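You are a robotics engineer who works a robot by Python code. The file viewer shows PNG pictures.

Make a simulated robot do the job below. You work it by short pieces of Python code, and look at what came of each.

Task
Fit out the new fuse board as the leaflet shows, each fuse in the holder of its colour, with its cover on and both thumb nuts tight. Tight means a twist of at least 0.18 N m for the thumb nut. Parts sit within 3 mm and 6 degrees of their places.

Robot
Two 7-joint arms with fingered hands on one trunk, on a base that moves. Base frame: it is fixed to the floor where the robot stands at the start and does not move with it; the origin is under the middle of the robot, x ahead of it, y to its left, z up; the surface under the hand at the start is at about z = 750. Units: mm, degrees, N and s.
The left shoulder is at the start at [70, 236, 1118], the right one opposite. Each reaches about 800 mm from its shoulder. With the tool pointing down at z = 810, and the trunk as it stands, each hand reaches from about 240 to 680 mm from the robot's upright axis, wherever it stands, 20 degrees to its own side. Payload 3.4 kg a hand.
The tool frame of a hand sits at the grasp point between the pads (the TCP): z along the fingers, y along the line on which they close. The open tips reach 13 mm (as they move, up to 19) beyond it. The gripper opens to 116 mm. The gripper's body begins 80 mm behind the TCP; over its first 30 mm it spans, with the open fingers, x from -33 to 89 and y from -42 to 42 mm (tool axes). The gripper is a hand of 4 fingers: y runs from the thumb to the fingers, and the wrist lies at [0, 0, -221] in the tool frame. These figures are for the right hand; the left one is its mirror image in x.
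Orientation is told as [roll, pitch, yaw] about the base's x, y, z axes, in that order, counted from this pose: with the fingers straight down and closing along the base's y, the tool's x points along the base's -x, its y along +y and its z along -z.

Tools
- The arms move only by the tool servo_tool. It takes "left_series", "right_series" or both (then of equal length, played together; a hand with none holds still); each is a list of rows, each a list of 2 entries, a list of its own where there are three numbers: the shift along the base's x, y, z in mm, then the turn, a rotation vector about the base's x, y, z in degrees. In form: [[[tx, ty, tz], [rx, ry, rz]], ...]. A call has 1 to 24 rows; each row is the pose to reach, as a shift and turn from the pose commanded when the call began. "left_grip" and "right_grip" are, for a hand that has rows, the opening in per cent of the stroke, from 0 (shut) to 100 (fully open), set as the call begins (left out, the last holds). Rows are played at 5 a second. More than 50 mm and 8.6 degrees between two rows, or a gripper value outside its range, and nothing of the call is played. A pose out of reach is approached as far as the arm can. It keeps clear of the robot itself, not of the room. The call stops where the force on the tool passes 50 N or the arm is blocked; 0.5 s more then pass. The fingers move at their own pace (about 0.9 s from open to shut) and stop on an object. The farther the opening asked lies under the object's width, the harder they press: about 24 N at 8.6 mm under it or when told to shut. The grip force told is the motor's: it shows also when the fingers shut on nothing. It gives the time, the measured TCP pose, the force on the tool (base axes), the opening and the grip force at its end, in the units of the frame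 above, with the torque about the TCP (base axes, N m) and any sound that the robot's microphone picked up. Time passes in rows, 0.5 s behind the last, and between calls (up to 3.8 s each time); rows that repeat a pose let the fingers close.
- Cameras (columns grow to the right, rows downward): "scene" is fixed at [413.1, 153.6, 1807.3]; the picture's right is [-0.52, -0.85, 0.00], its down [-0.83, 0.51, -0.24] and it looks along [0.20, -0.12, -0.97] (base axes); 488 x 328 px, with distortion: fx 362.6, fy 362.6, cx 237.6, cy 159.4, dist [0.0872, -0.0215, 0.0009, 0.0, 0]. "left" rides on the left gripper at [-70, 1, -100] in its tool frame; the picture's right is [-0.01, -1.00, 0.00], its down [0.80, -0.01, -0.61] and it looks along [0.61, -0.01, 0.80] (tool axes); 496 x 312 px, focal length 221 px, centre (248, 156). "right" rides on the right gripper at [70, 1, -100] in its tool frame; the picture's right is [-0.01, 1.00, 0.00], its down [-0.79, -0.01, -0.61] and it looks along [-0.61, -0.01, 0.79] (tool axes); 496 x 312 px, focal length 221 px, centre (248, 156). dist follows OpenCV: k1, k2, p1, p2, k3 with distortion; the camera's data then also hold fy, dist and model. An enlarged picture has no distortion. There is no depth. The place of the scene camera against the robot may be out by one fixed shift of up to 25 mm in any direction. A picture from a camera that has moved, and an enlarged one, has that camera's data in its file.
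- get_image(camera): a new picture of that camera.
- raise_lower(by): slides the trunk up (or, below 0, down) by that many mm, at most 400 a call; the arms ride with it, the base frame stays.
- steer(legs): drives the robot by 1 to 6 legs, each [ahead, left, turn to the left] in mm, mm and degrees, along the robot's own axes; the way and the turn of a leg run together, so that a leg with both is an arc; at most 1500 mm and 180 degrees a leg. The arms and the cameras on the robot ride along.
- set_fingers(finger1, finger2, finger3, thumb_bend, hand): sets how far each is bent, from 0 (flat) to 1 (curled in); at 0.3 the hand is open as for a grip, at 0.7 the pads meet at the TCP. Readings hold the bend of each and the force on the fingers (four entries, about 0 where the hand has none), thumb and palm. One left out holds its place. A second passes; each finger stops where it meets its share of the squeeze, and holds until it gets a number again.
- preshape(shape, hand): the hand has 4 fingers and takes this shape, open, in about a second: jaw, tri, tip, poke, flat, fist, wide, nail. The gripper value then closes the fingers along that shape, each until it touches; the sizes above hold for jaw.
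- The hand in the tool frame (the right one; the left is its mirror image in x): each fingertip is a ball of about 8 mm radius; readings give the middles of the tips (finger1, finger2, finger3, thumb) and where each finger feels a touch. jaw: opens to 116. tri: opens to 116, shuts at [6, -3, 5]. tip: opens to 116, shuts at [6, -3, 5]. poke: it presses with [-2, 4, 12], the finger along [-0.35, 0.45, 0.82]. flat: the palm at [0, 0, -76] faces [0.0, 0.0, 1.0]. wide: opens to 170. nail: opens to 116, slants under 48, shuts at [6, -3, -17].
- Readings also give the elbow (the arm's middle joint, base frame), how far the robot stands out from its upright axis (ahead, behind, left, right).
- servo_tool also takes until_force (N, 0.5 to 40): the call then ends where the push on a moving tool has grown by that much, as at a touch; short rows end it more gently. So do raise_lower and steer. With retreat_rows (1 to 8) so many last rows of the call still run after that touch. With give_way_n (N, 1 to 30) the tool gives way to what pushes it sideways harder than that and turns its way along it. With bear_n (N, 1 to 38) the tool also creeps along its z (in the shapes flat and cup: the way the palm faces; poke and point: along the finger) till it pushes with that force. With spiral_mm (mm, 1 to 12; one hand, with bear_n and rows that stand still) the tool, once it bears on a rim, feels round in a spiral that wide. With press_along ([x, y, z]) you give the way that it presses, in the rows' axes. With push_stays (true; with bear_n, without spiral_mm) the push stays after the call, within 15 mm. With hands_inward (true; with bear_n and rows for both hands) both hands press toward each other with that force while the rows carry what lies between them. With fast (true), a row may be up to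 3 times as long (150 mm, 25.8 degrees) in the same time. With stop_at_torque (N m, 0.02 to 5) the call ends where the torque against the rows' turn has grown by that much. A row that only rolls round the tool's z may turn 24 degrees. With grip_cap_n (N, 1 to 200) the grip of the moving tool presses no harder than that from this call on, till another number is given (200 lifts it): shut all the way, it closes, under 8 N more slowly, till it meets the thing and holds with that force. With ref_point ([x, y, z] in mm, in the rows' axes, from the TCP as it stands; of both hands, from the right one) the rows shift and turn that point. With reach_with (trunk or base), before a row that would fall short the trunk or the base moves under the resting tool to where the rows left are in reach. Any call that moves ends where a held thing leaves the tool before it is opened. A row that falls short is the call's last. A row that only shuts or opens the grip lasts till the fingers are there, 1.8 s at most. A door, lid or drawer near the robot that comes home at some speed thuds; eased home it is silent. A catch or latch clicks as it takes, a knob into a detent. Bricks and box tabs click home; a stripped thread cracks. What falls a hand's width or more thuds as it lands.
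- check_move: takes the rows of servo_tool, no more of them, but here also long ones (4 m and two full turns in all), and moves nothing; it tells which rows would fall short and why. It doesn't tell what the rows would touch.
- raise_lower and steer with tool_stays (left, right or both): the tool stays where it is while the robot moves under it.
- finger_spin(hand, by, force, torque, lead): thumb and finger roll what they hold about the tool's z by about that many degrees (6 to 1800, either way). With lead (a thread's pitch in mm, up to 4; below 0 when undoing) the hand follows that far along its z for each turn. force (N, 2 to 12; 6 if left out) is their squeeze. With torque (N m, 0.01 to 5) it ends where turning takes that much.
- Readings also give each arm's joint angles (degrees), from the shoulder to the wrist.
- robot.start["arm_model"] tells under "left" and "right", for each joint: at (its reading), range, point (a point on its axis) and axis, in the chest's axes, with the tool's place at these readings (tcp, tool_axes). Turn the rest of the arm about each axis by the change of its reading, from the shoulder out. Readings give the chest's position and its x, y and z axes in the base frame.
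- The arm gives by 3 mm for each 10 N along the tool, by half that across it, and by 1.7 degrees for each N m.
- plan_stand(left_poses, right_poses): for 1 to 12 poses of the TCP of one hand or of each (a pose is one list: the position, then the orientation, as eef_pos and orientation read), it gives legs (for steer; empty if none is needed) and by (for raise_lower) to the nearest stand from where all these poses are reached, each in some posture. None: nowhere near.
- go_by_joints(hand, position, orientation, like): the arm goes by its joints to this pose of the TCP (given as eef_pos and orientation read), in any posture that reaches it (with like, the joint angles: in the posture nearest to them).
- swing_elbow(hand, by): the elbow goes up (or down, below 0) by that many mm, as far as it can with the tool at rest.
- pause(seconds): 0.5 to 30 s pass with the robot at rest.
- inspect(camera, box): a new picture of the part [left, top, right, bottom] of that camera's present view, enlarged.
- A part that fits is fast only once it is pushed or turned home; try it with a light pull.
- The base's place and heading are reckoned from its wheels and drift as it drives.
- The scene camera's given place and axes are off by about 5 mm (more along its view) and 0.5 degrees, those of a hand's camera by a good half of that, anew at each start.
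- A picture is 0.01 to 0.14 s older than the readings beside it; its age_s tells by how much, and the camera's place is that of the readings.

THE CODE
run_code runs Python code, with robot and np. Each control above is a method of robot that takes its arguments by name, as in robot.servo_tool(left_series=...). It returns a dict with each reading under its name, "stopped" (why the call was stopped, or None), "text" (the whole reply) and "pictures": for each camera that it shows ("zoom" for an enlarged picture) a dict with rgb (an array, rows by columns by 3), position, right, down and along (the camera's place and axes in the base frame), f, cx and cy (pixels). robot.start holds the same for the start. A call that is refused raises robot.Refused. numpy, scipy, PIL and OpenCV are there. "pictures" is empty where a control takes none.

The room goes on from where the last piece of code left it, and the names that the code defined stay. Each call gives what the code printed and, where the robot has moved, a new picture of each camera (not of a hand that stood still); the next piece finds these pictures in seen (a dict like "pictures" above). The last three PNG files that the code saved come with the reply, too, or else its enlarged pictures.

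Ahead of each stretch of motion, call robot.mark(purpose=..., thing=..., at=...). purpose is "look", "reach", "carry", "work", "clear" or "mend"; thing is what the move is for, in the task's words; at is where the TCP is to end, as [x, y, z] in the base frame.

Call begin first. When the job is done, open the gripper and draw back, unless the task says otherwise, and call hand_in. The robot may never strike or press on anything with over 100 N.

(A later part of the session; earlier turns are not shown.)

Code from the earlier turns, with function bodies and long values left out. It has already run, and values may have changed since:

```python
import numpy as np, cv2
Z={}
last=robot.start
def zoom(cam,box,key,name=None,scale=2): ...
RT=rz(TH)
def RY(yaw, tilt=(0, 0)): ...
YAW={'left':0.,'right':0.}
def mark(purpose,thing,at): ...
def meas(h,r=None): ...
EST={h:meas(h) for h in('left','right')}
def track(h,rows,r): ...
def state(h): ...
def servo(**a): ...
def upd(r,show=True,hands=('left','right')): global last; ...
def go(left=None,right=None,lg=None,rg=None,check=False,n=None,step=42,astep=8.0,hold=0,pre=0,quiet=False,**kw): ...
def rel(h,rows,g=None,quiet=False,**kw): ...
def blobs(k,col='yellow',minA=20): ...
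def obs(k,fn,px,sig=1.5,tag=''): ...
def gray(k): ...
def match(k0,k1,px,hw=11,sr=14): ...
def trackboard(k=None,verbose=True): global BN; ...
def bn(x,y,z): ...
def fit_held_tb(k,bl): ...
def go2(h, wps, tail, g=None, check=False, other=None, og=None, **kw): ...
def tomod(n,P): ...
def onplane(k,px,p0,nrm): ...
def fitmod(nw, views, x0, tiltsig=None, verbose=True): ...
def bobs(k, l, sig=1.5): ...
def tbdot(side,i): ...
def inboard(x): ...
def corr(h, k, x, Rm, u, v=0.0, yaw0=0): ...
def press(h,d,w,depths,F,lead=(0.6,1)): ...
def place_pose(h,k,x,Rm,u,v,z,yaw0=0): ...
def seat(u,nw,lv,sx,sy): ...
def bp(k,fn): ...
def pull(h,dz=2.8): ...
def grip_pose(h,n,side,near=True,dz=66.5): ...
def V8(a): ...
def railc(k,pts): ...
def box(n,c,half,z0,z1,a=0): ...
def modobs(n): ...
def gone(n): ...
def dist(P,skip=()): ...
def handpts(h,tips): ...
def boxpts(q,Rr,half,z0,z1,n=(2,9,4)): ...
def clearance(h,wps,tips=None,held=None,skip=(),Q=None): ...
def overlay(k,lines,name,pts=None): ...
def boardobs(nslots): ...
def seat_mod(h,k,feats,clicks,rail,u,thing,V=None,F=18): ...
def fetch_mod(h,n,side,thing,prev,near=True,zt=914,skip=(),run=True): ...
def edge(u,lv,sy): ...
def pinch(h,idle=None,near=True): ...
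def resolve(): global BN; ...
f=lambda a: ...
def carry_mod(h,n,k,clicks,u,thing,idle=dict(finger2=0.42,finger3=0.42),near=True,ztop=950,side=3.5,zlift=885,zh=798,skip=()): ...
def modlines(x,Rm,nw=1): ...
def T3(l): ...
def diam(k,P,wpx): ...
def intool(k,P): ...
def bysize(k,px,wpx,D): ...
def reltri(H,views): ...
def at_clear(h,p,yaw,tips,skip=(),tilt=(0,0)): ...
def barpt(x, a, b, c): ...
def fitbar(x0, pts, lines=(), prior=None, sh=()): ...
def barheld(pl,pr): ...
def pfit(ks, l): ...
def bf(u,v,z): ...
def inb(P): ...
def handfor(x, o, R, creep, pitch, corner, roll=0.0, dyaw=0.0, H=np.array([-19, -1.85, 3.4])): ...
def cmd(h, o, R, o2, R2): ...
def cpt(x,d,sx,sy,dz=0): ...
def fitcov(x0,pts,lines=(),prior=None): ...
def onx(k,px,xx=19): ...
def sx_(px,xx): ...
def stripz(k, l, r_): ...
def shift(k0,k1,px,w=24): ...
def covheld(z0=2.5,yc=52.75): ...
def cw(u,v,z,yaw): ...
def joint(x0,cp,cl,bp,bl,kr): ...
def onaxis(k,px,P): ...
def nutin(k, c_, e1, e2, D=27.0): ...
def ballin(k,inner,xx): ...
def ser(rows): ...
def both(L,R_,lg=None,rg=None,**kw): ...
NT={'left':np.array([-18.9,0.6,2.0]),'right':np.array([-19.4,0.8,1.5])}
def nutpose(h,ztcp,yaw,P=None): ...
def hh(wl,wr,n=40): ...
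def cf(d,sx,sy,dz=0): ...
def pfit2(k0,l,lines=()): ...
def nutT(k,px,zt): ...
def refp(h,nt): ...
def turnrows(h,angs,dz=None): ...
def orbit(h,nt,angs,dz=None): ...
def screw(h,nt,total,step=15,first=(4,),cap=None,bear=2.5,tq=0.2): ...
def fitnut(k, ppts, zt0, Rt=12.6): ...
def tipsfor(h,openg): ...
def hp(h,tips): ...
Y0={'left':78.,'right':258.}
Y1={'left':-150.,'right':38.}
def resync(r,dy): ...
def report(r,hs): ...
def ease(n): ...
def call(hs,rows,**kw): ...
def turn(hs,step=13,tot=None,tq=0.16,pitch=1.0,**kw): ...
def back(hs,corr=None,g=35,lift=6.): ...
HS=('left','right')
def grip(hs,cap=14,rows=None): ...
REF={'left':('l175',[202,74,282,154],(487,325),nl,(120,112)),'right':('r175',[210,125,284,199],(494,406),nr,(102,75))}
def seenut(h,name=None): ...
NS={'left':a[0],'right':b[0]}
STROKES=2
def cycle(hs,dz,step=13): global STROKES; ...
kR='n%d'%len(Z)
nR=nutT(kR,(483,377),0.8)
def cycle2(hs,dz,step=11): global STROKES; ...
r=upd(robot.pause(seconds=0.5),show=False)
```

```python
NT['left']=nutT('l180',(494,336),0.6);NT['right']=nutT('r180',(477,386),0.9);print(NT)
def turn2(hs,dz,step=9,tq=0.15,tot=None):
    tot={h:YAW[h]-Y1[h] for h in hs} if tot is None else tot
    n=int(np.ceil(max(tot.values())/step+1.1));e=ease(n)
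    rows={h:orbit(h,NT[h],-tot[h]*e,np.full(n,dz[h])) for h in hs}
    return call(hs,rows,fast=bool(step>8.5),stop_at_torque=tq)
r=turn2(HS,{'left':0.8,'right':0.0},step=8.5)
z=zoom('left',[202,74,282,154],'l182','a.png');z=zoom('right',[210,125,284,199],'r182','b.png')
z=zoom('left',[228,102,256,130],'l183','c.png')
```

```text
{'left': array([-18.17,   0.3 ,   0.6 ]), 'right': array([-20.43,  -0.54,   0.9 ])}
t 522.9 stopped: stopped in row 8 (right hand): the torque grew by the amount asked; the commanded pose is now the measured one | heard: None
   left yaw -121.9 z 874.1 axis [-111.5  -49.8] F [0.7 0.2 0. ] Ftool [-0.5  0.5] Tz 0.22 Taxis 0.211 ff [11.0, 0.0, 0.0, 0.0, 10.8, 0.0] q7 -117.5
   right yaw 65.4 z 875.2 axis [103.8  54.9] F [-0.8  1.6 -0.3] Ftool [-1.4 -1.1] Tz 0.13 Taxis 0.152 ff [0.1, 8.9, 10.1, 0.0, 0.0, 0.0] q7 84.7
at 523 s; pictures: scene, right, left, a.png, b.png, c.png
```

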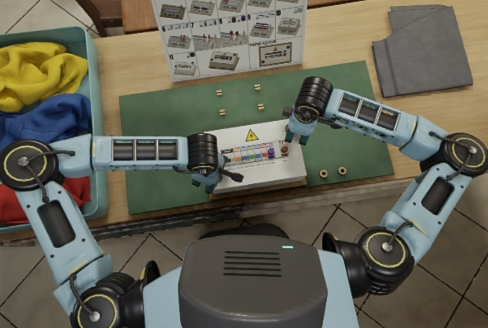

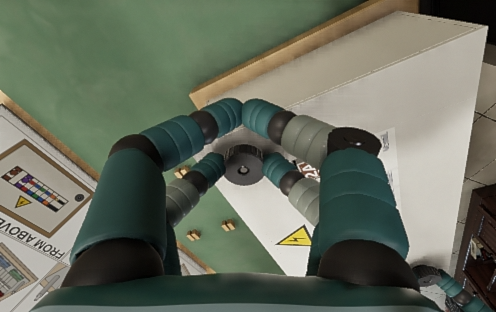

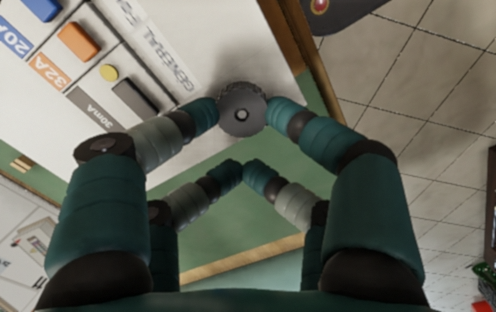

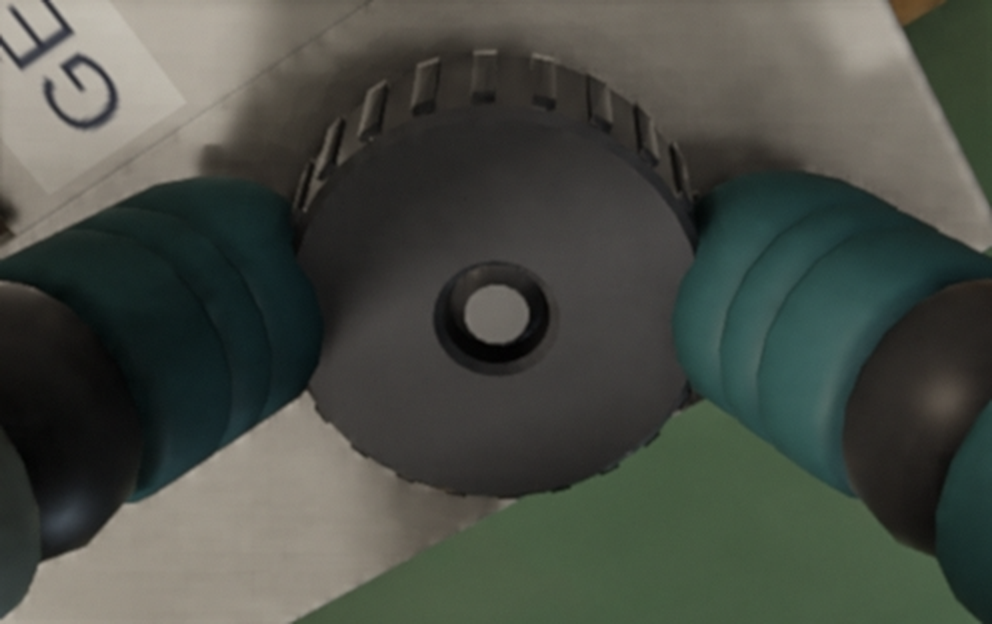

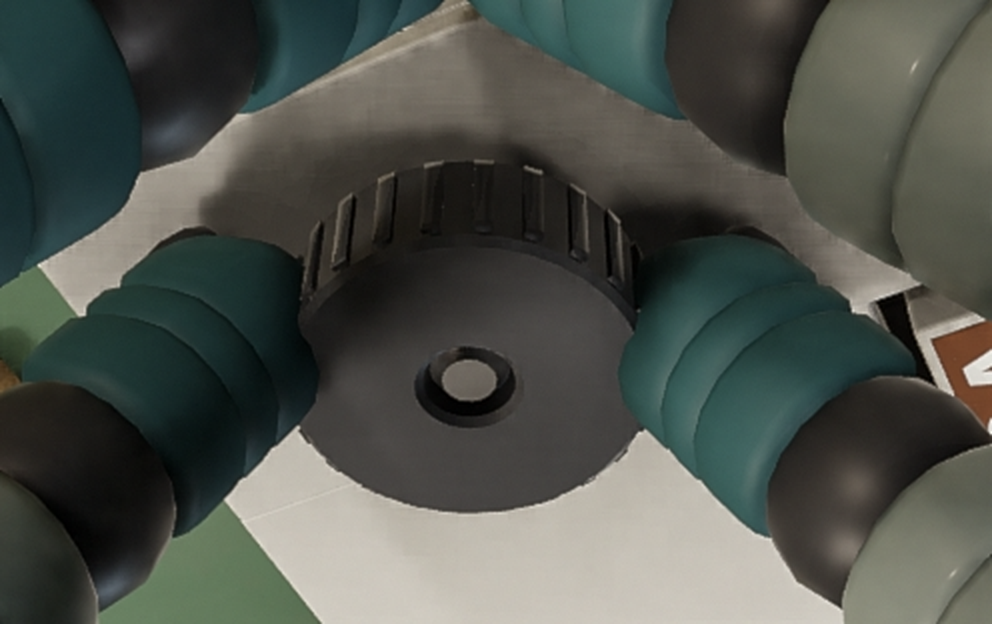

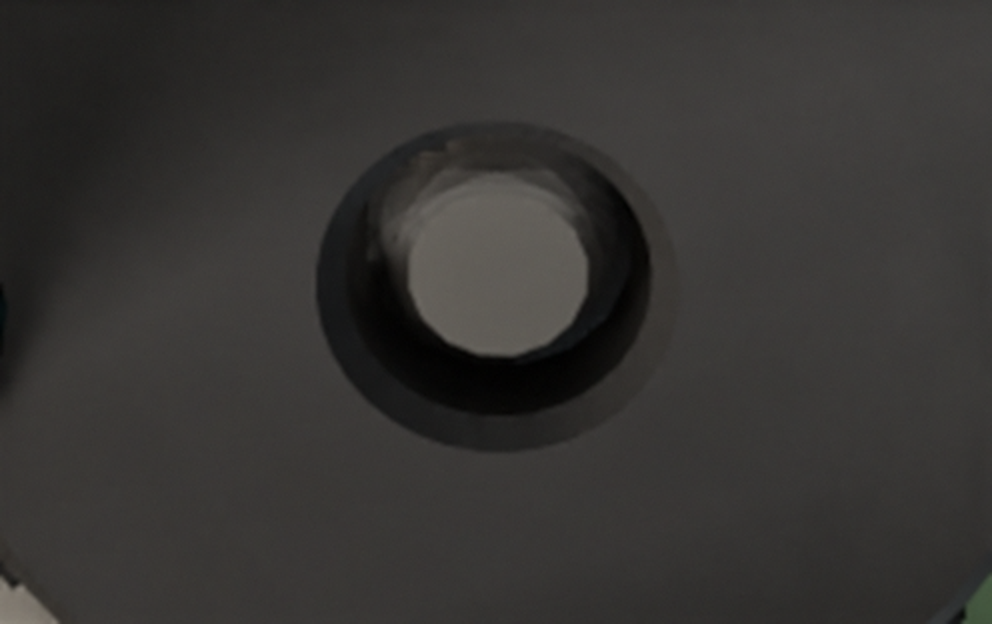

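```python
def torq(hs,n=4):
    out={h:[] for h in hs}
    for i in range(n):
        r=upd(robot.pause(seconds=0.5),show=False)
        for h in hs:
            R=EST[h][1];F=RT.T@np.array(r[h+'_mean force']);c=R@np.r_[NT[h][:2],0]/1000
            out[h].append(r[h+'_torque'][2]-(c[0]*F[1]-c[1]*F[0]))
    print({h:(np.round(v,2),round(float(np.mean(v)),3)) for h,v in out.items()});return {h:np.mean(v) for h,v in out.items()}
NT['left']=nutT('l182',(496,318),1.4);NT['right']=nutT('r182',(469,386),0.9);print(NT)
tq=torq(HS,3)
e=np.array([0,0,0.15,0.35,0.55,0.75,0.92,1.0])
rows={'left':orbit('left',NT['left'],-24*e),'right':orbit('right',NT['right'],-26*e)}
r=call(HS,rows,grip_cap_n=20,stop_at_torque=0.13)
tq=torq(HS,3)
z=zoom('left',[202,74,282,154],'l184','a.png');z=zoom('right',[210,125,284,199],'r184','b.png')
```

```text
{'left': array([-19.03,   0.18,   1.4 ]), 'right': array([-20.43,  -1.13,   0.9 ])}
{'left': (array([0.19, 0.16, 0.2 ]), 0.183), 'right': (array([0.11, 0.13, 0.14]), 0.127)}
t 526.4 stopped: stopped in row 6 (left hand): the torque grew by the amount asked; the commanded pose is now the measured one | heard: None
   left yaw -135.5 z 874.0 axis [-111.4  -50.2] F [ 0.4 -2.3  0.2] Ftool [-1.9 -1.4] Tz 0.23 Taxis 0.257 ff [20.5, 0.0, 0.0, 0.1, 22.5, 0.0] q7 -131.5
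   right yaw 49.9 z 875.8 axis [103.6  56.1] F [ 0.5  2.6 -0.9] Ftool [-1.3 -2.3] Tz 0.17 Taxis 0.216 ff [0.0, 11.2, 13.7, 0.1, 0.1, 0.1] q7 101.2
{'left': (array([0.31, 0.3 , 0.3 ]), 0.304), 'right': (array([0.22, 0.23, 0.18]), 0.21)}
at 528 s; pictures: scene, right, left, a.png, b.png
```

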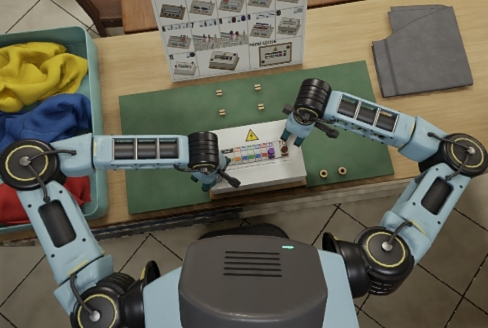

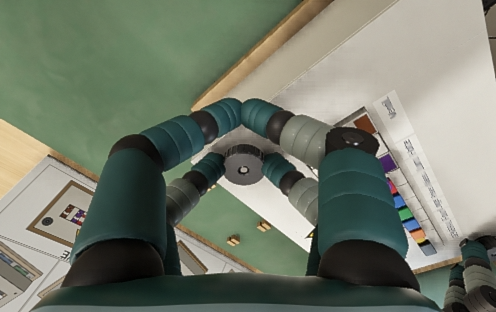

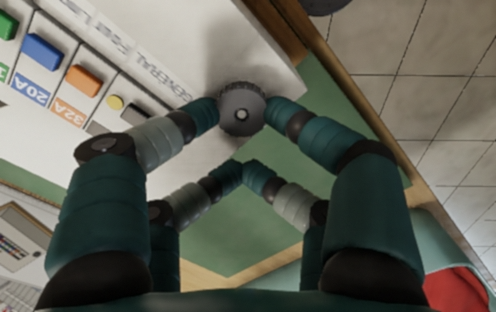

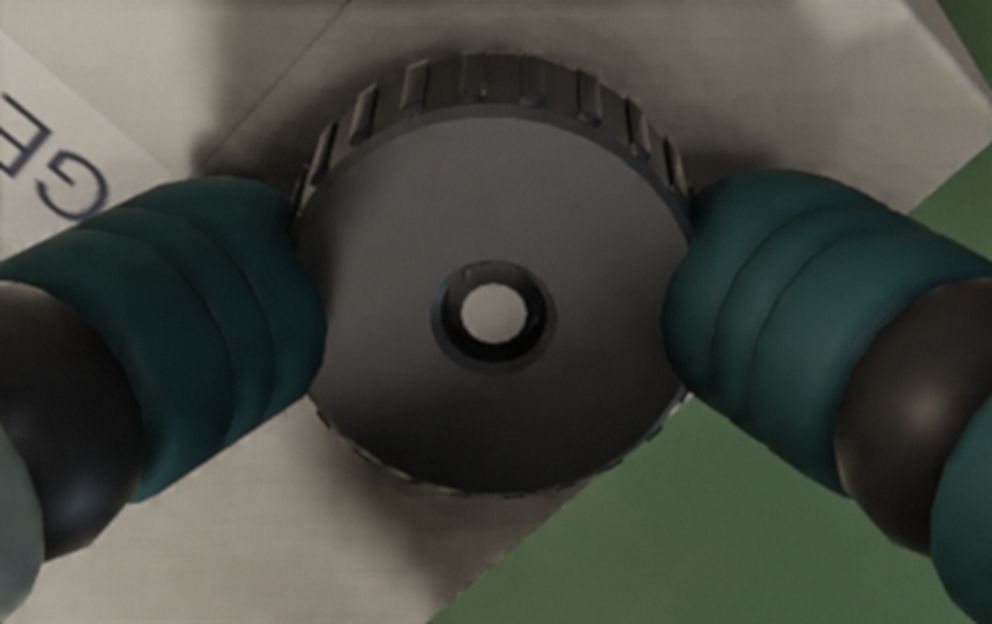

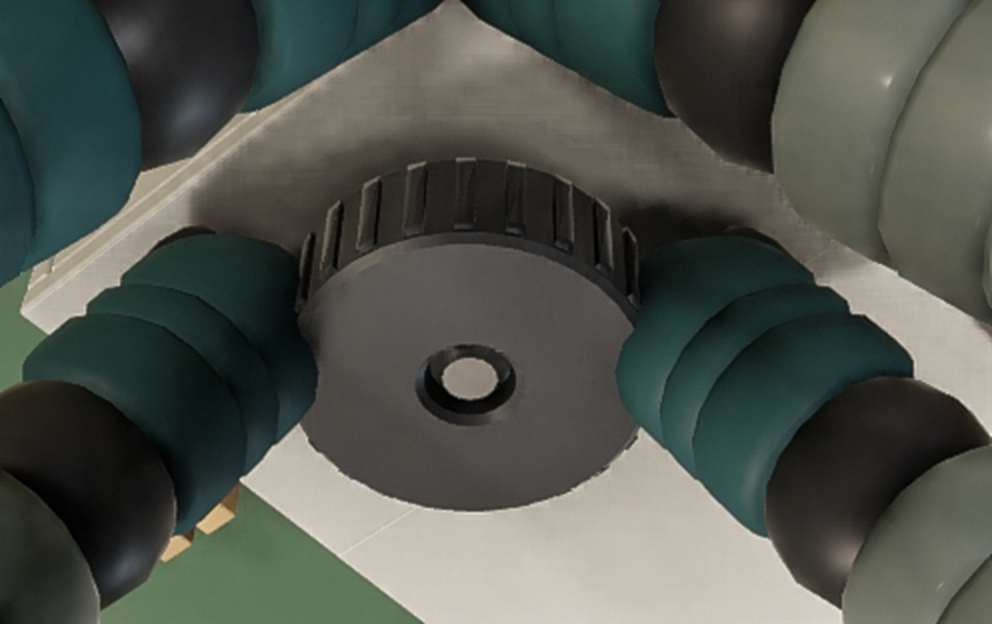

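```python
print(state('left'), state('right'))
print(NT, YAW, EST)
```

```text
[-124.88  -36.8   874.   -135.52   -0.     -0.14] [118.45  42.09 875.8   49.88   0.11  -0.1 ]
{'left': array([-19.03,   0.18,   1.4 ]), 'right': array([-20.43,  -1.13,   0.9 ])} {'left': np.float64(-135.5220940240534), 'right': np.float64(49.877556909387366)} {'left': (array([-124.88,  -36.8 ,  874.  ]), array([[-0.7 ,  0.71,  0.  ],
       [ 0.71,  0.7 , -0.  ],
       [-0.  ,  0.  , -1.  ]])), 'right': (array([118.45,  42.09, 875.8 ]), array([[ 0.76, -0.64,  0.  ],
       [-0.64, -0.76,  0.  ],
       [-0.  , -0.  , -1.  ]]))}
at 528 s; pictures: none, as the robot has not moved
```

```python
for k,v in last.items():
    if k.startswith('right_') or k.startswith('left_'): print(k,v)
zoom('right',[100,40,400,280],'r_nut','r_nut.png') if False else None
```

```text
left_eef_pos [625.8, 133.4, 874.1]
left_orientation [0.1, -0.1, -158.6]
left_force [-0.8, 0.9, 0.2]
left_mean force [-0.91, 1.39, 0.09]
left_torque [0.01, -0.02, 0.27]
left_opening 18.5
left_gripper_force 20.5
left_shape tip
left_bend [0.63, 0.72, 0.72, 0.63]
left_finger forces [20.6, 0.0, 0.1, 0.1, 22.3, 0.0]
left_fingertips [[-19.1, 18.4, 3.6], [18.8, 5.1, -0.2], [18.8, -4.5, 0.1], [-19.6, -16.9, 3.4]]
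left_touch [[-20.0, 13.1, 4.3], None, None, [-17.6, -12.9, 4.2]]
left_joint angles [96.6, 28.5, -105.0, 123.5, -91.7, 76.7, -131.2]
left_elbow [734.8, 410.2, 1167.0]
right_eef_pos [602.4, -121.3, 875.8]
right_orientation [-0.3, -0.1, 26.9]
right_force [1.8, -1.1, -1.1]
right_mean force [0.98, -1.09, -0.72]
right_torque [0.01, -0.01, 0.15]
right_opening 14.1
right_gripper_force 12.0
right_shape jaw
right_bend [0.72, 0.64, 0.62, 0.68]
right_finger forces [0.0, 11.6, 13.1, 0.0, 0.0, 0.0]
right_fingertips [[19.7, 5.3, 1.3], [-19.0, 17.2, 3.1], [-19.3, -19.0, 5.6], [18.6, -6.7, 2.0]]
right_touch [None, [-18.7, 10.2, 3.6], [-17.3, -13.3, 5.9], None]
right_joint angles [66.0, 56.5, -72.2, 119.8, -103.0, 94.2, 100.9]
right_elbow [337.7, -281.9, 1081.0]
at 528 s; pictures: none, as the robot has not moved
```

```python
mark('work','thumb nut',state('right'))
rows=orbit('right',NT['right'],-np.array([0,0,0,1.5,3,4.5,6,7.5]))
r=call(('right',),{'right':rows},right_grip=0,grip_cap_n=20,stop_at_torque=0.11)
print(r['right_gripper_force'],r['right_opening'],r['right_fingertips'])
torq(('left','right'),3)
```

```text
t 535.3 stopped: stopped in row 8 (right hand): the torque grew by the amount asked; the commanded pose is now the measured one | heard: None
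   right yaw 44.7 z 876.0 axis [103.4  55.6] F [ 1.1  1.5 -1.2] Ftool [-0.3 -1.8] Tz 0.27 Taxis 0.307 ff [0.1, 19.5, 20.6, 0.0, 0.0, 0.0] q7 106.6
19.7 14.4 [[19.2, 4.2, 0.1], [-18.9, 15.5, 3.7], [-19.3, -19.0, 5.6], [18.9, -5.7, 0.7]]
{'left': (array([0.33, 0.32, 0.3 ]), 0.316), 'right': (array([0.28, 0.27, 0.29]), 0.28)}
at 537 s; pictures: scene, right
```

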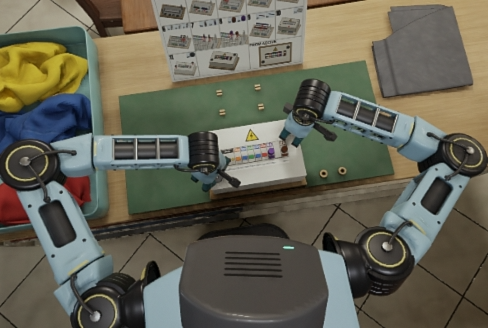

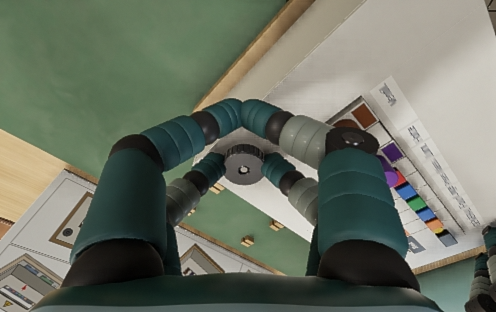

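```python
def tipsfor(h,op):
    y=op/2+8
    t=[[19,y,4],[-19,y,4],[-19,-y,4],[19,-y,4]]
    if h=='left': t=[[-a,b,c] for a,b,c in t]
    return t
for h in ('left','right'):
    s=state(h);print(h,s)
    for op in (30,34):
        clearance(h,[tuple(s+np.array([0,0,40,0,0,0]))],tips=tipsfor(h,op))
z=zoom('scene',[155,0,315,90],'leaf_end','leaf_end.png',scale=1)
```

```text
left [-124.88  -36.8   874.   -135.52   -0.     -0.14]
clear: [(np.float64(1.7), 'cover', [-125.0, -37.0, 874.0, -136.0]), (np.float64(10.5), 'B_post-1', [-125.0, -37.0, 883.0, -136.0])]
clear: [(np.float64(1.7), 'cover', [-125.0, -37.0, 874.0, -136.0]), (np.float64(12.2), 'B_lev', [-125.0, -37.0, 885.0, -136.0]), (np.float64(14.8), 'B_post-1', [-125.0, -37.0, 889.0, -136.0])]
right [116.96  40.25 876.    44.68   0.03  -0.11]
clear: [(np.float64(3.6), 'cover', [117.0, 40.0, 876.0, 45.0]), (np.float64(8.6), 'B_post1', [117.0, 40.0, 881.0, 45.0])]
clear: [(np.float64(3.6), 'cover', [117.0, 40.0, 876.0, 45.0]), (np.float64(8.1), 'B_nose2', [117.0, 40.0, 881.0, 45.0]), (np.float64(11.9), 'B_post1', [117.0, 40.0, 885.0, 45.0]), (np.float64(28.0), 'fuseB', [117.0, 40.0, 908.0, 45.0])]
at 539 s; pictures: leaf_end.png
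```

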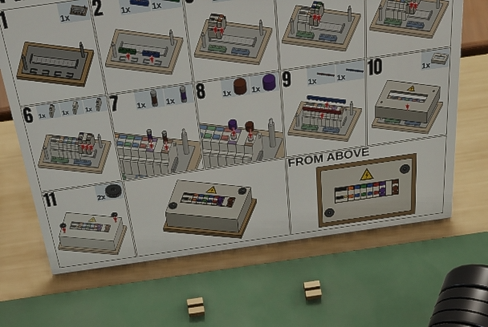

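```python
sl,sr=state('left'),state('right')
WL=[(sl[0],sl[1],sl[2]+20,sl[3]),(sl[0]-2,sl[1]-1,sl[2]+45,sl[3]),(-205,-80,975,sl[3]+10)]
WR=[(sr[0],sr[1],sr[2]+20,sr[3]),(sr[0]+2,sr[1]-1,sr[2]+45,sr[3]),(205,-5,975,sr[3])]
go(left=WL,right=WR,check=True,step=25,pre=3)
clearance('left',WL,tips=tipsfor('left',34));clearance('right',WR,tips=tipsfor('right',34))
```

```text
11 rows; ['every row is in reach']
clear: [(np.float64(2.5), 'cover', [-125.0, -37.0, 875.0, -136.0]), (np.float64(12.3), 'B_lev', [-125.0, -37.0, 885.0, -136.0]), (np.float64(14.8), 'B_post-1', [-125.0, -37.0, 889.0, -136.0])]
clear: [(np.float64(4.5), 'cover', [117.0, 40.0, 877.0, 45.0]), (np.float64(8.5), 'B_nose2', [117.0, 40.0, 881.0, 45.0]), (np.float64(11.9), 'B_post1', [117.0, 40.0, 885.0, 45.0]), (np.float64(29.9), 'fuseB', [118.0, 40.0, 910.0, 45.0])]
at 541 s; pictures: scene
```

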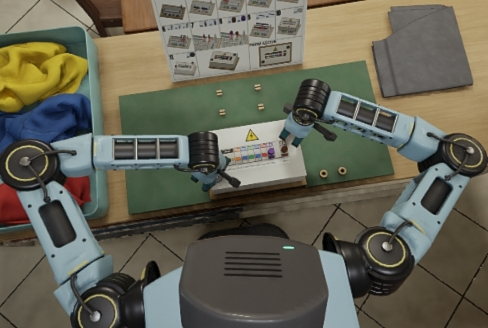

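```python
mark('clear','thumb nuts',WR[-1])
r=go(left=WL,right=WR,lg=34,rg=34,step=25,pre=3)
zoom('scene',[185,105,315,200],'final','final.png',scale=2)
```

```text
t 544.8 stopped: 
  > stops so far: 1, the hardest at 54 N
  left meas [-205.32  -80.11  975.  ] est [-205.09  -80.03  975.  ] yaw -125.2 tilt [ 0.22 -0.03] F [0.6, 0.2, 0.7] Tq [-0.02, 0.0, -0.02] open 35.3 g 0.0 ff [0.0, 0.0, 0.0, 0.1, 0.0, 0.0] q7 -125.7
  right meas [204.79  -3.5  974.5 ] est [204.94  -4.55 974.85] yaw 44.5 tilt [-0.   -0.14] F [0.1, -0.5, -0.2] Tq [0.0, 0.01, 0.0] open 33.5 g 0.1 ff [0.1, 0.0, 0.0, 0.0, 0.0, 0.0] q7 97.3
at 545 s; pictures: scene, right, left, final.png
```

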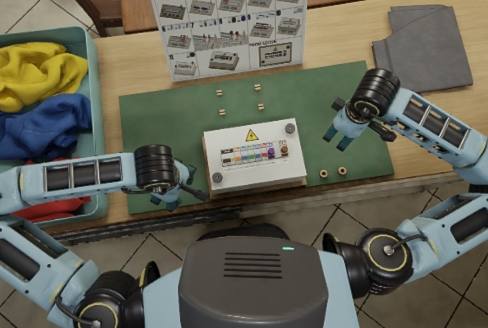

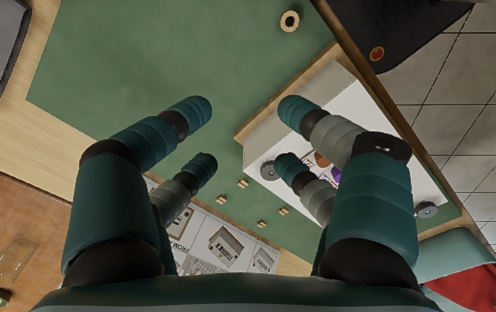

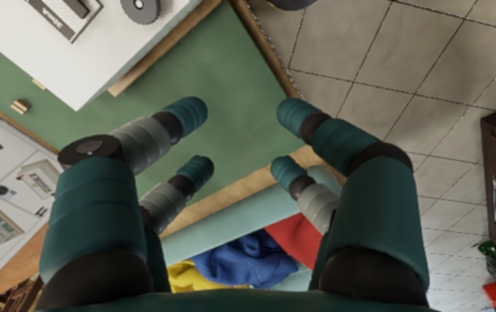

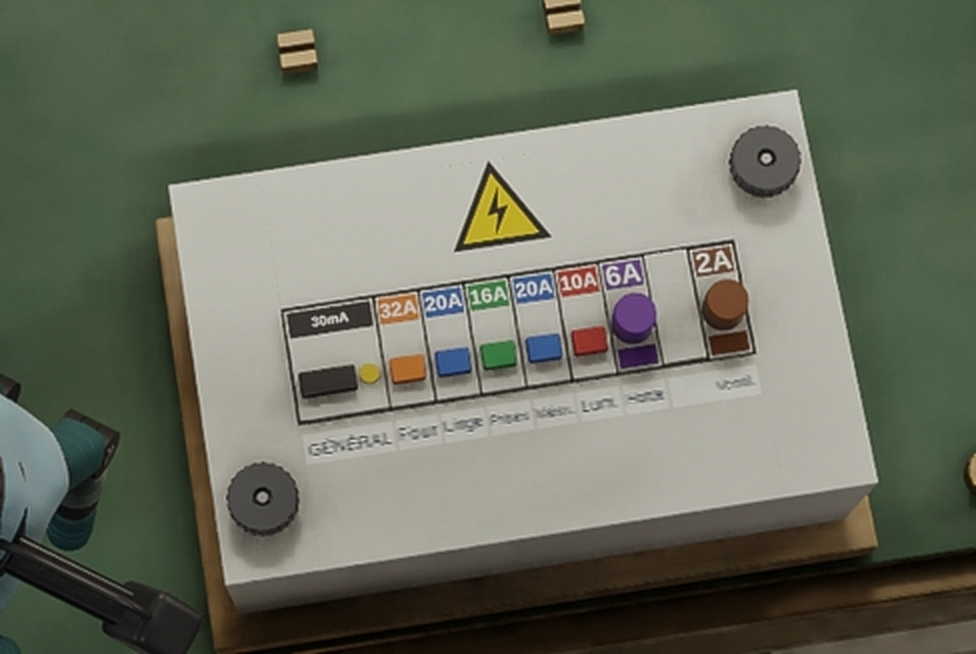

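```python
zoom('scene',[245,36,305,80],'leaf_top','leaf_top.png',scale=2)
zoom('scene',[110,50,410,225],'mat_end','mat_end.png',scale=2)
zoom('scene',[300,150,370,195],'bush','bush.png',scale=1.5)
```

```text
at 545 s; pictures: leaf_top.png, mat_end.png, bush.png
```

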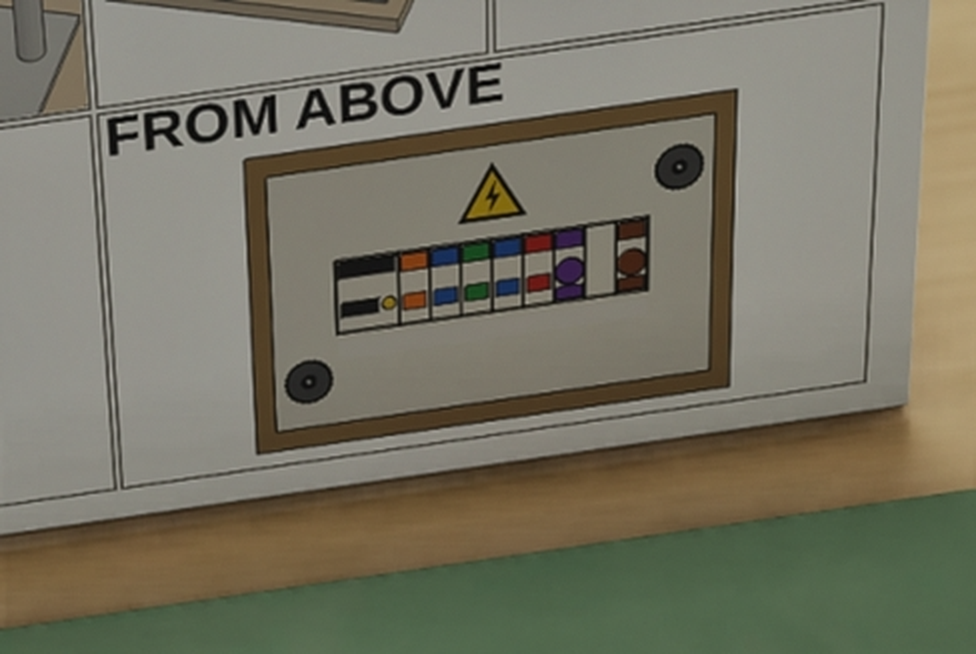

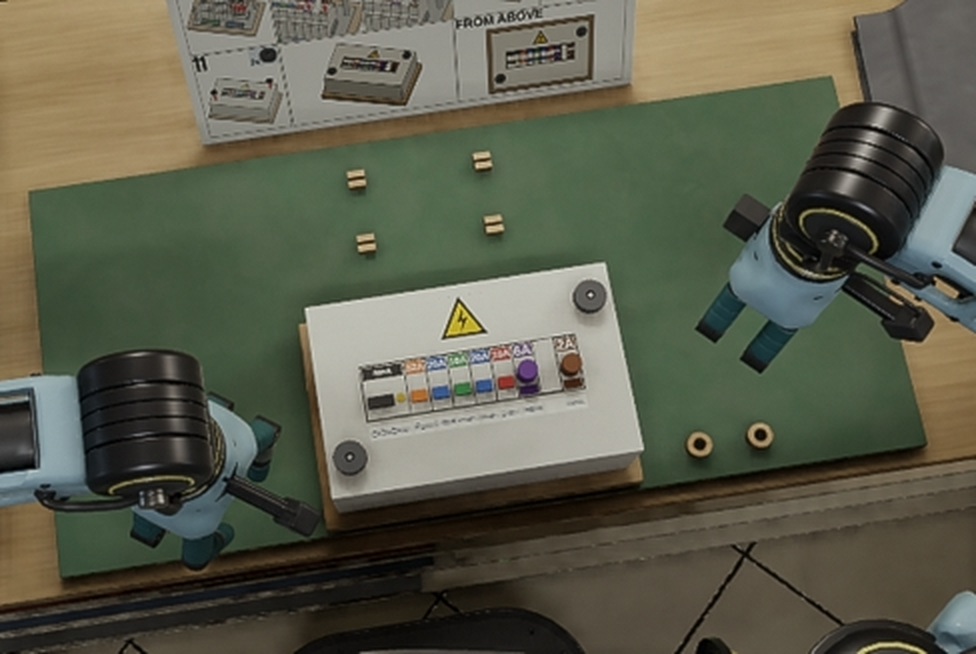

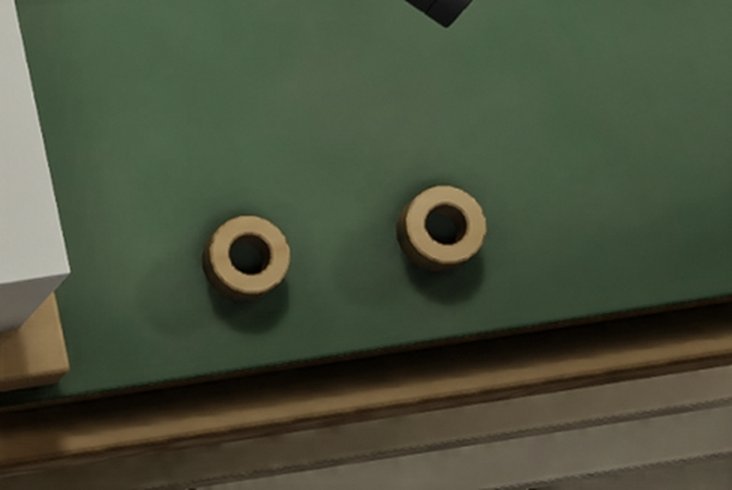

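Request:
hand_in()

```text
Handed in.
```

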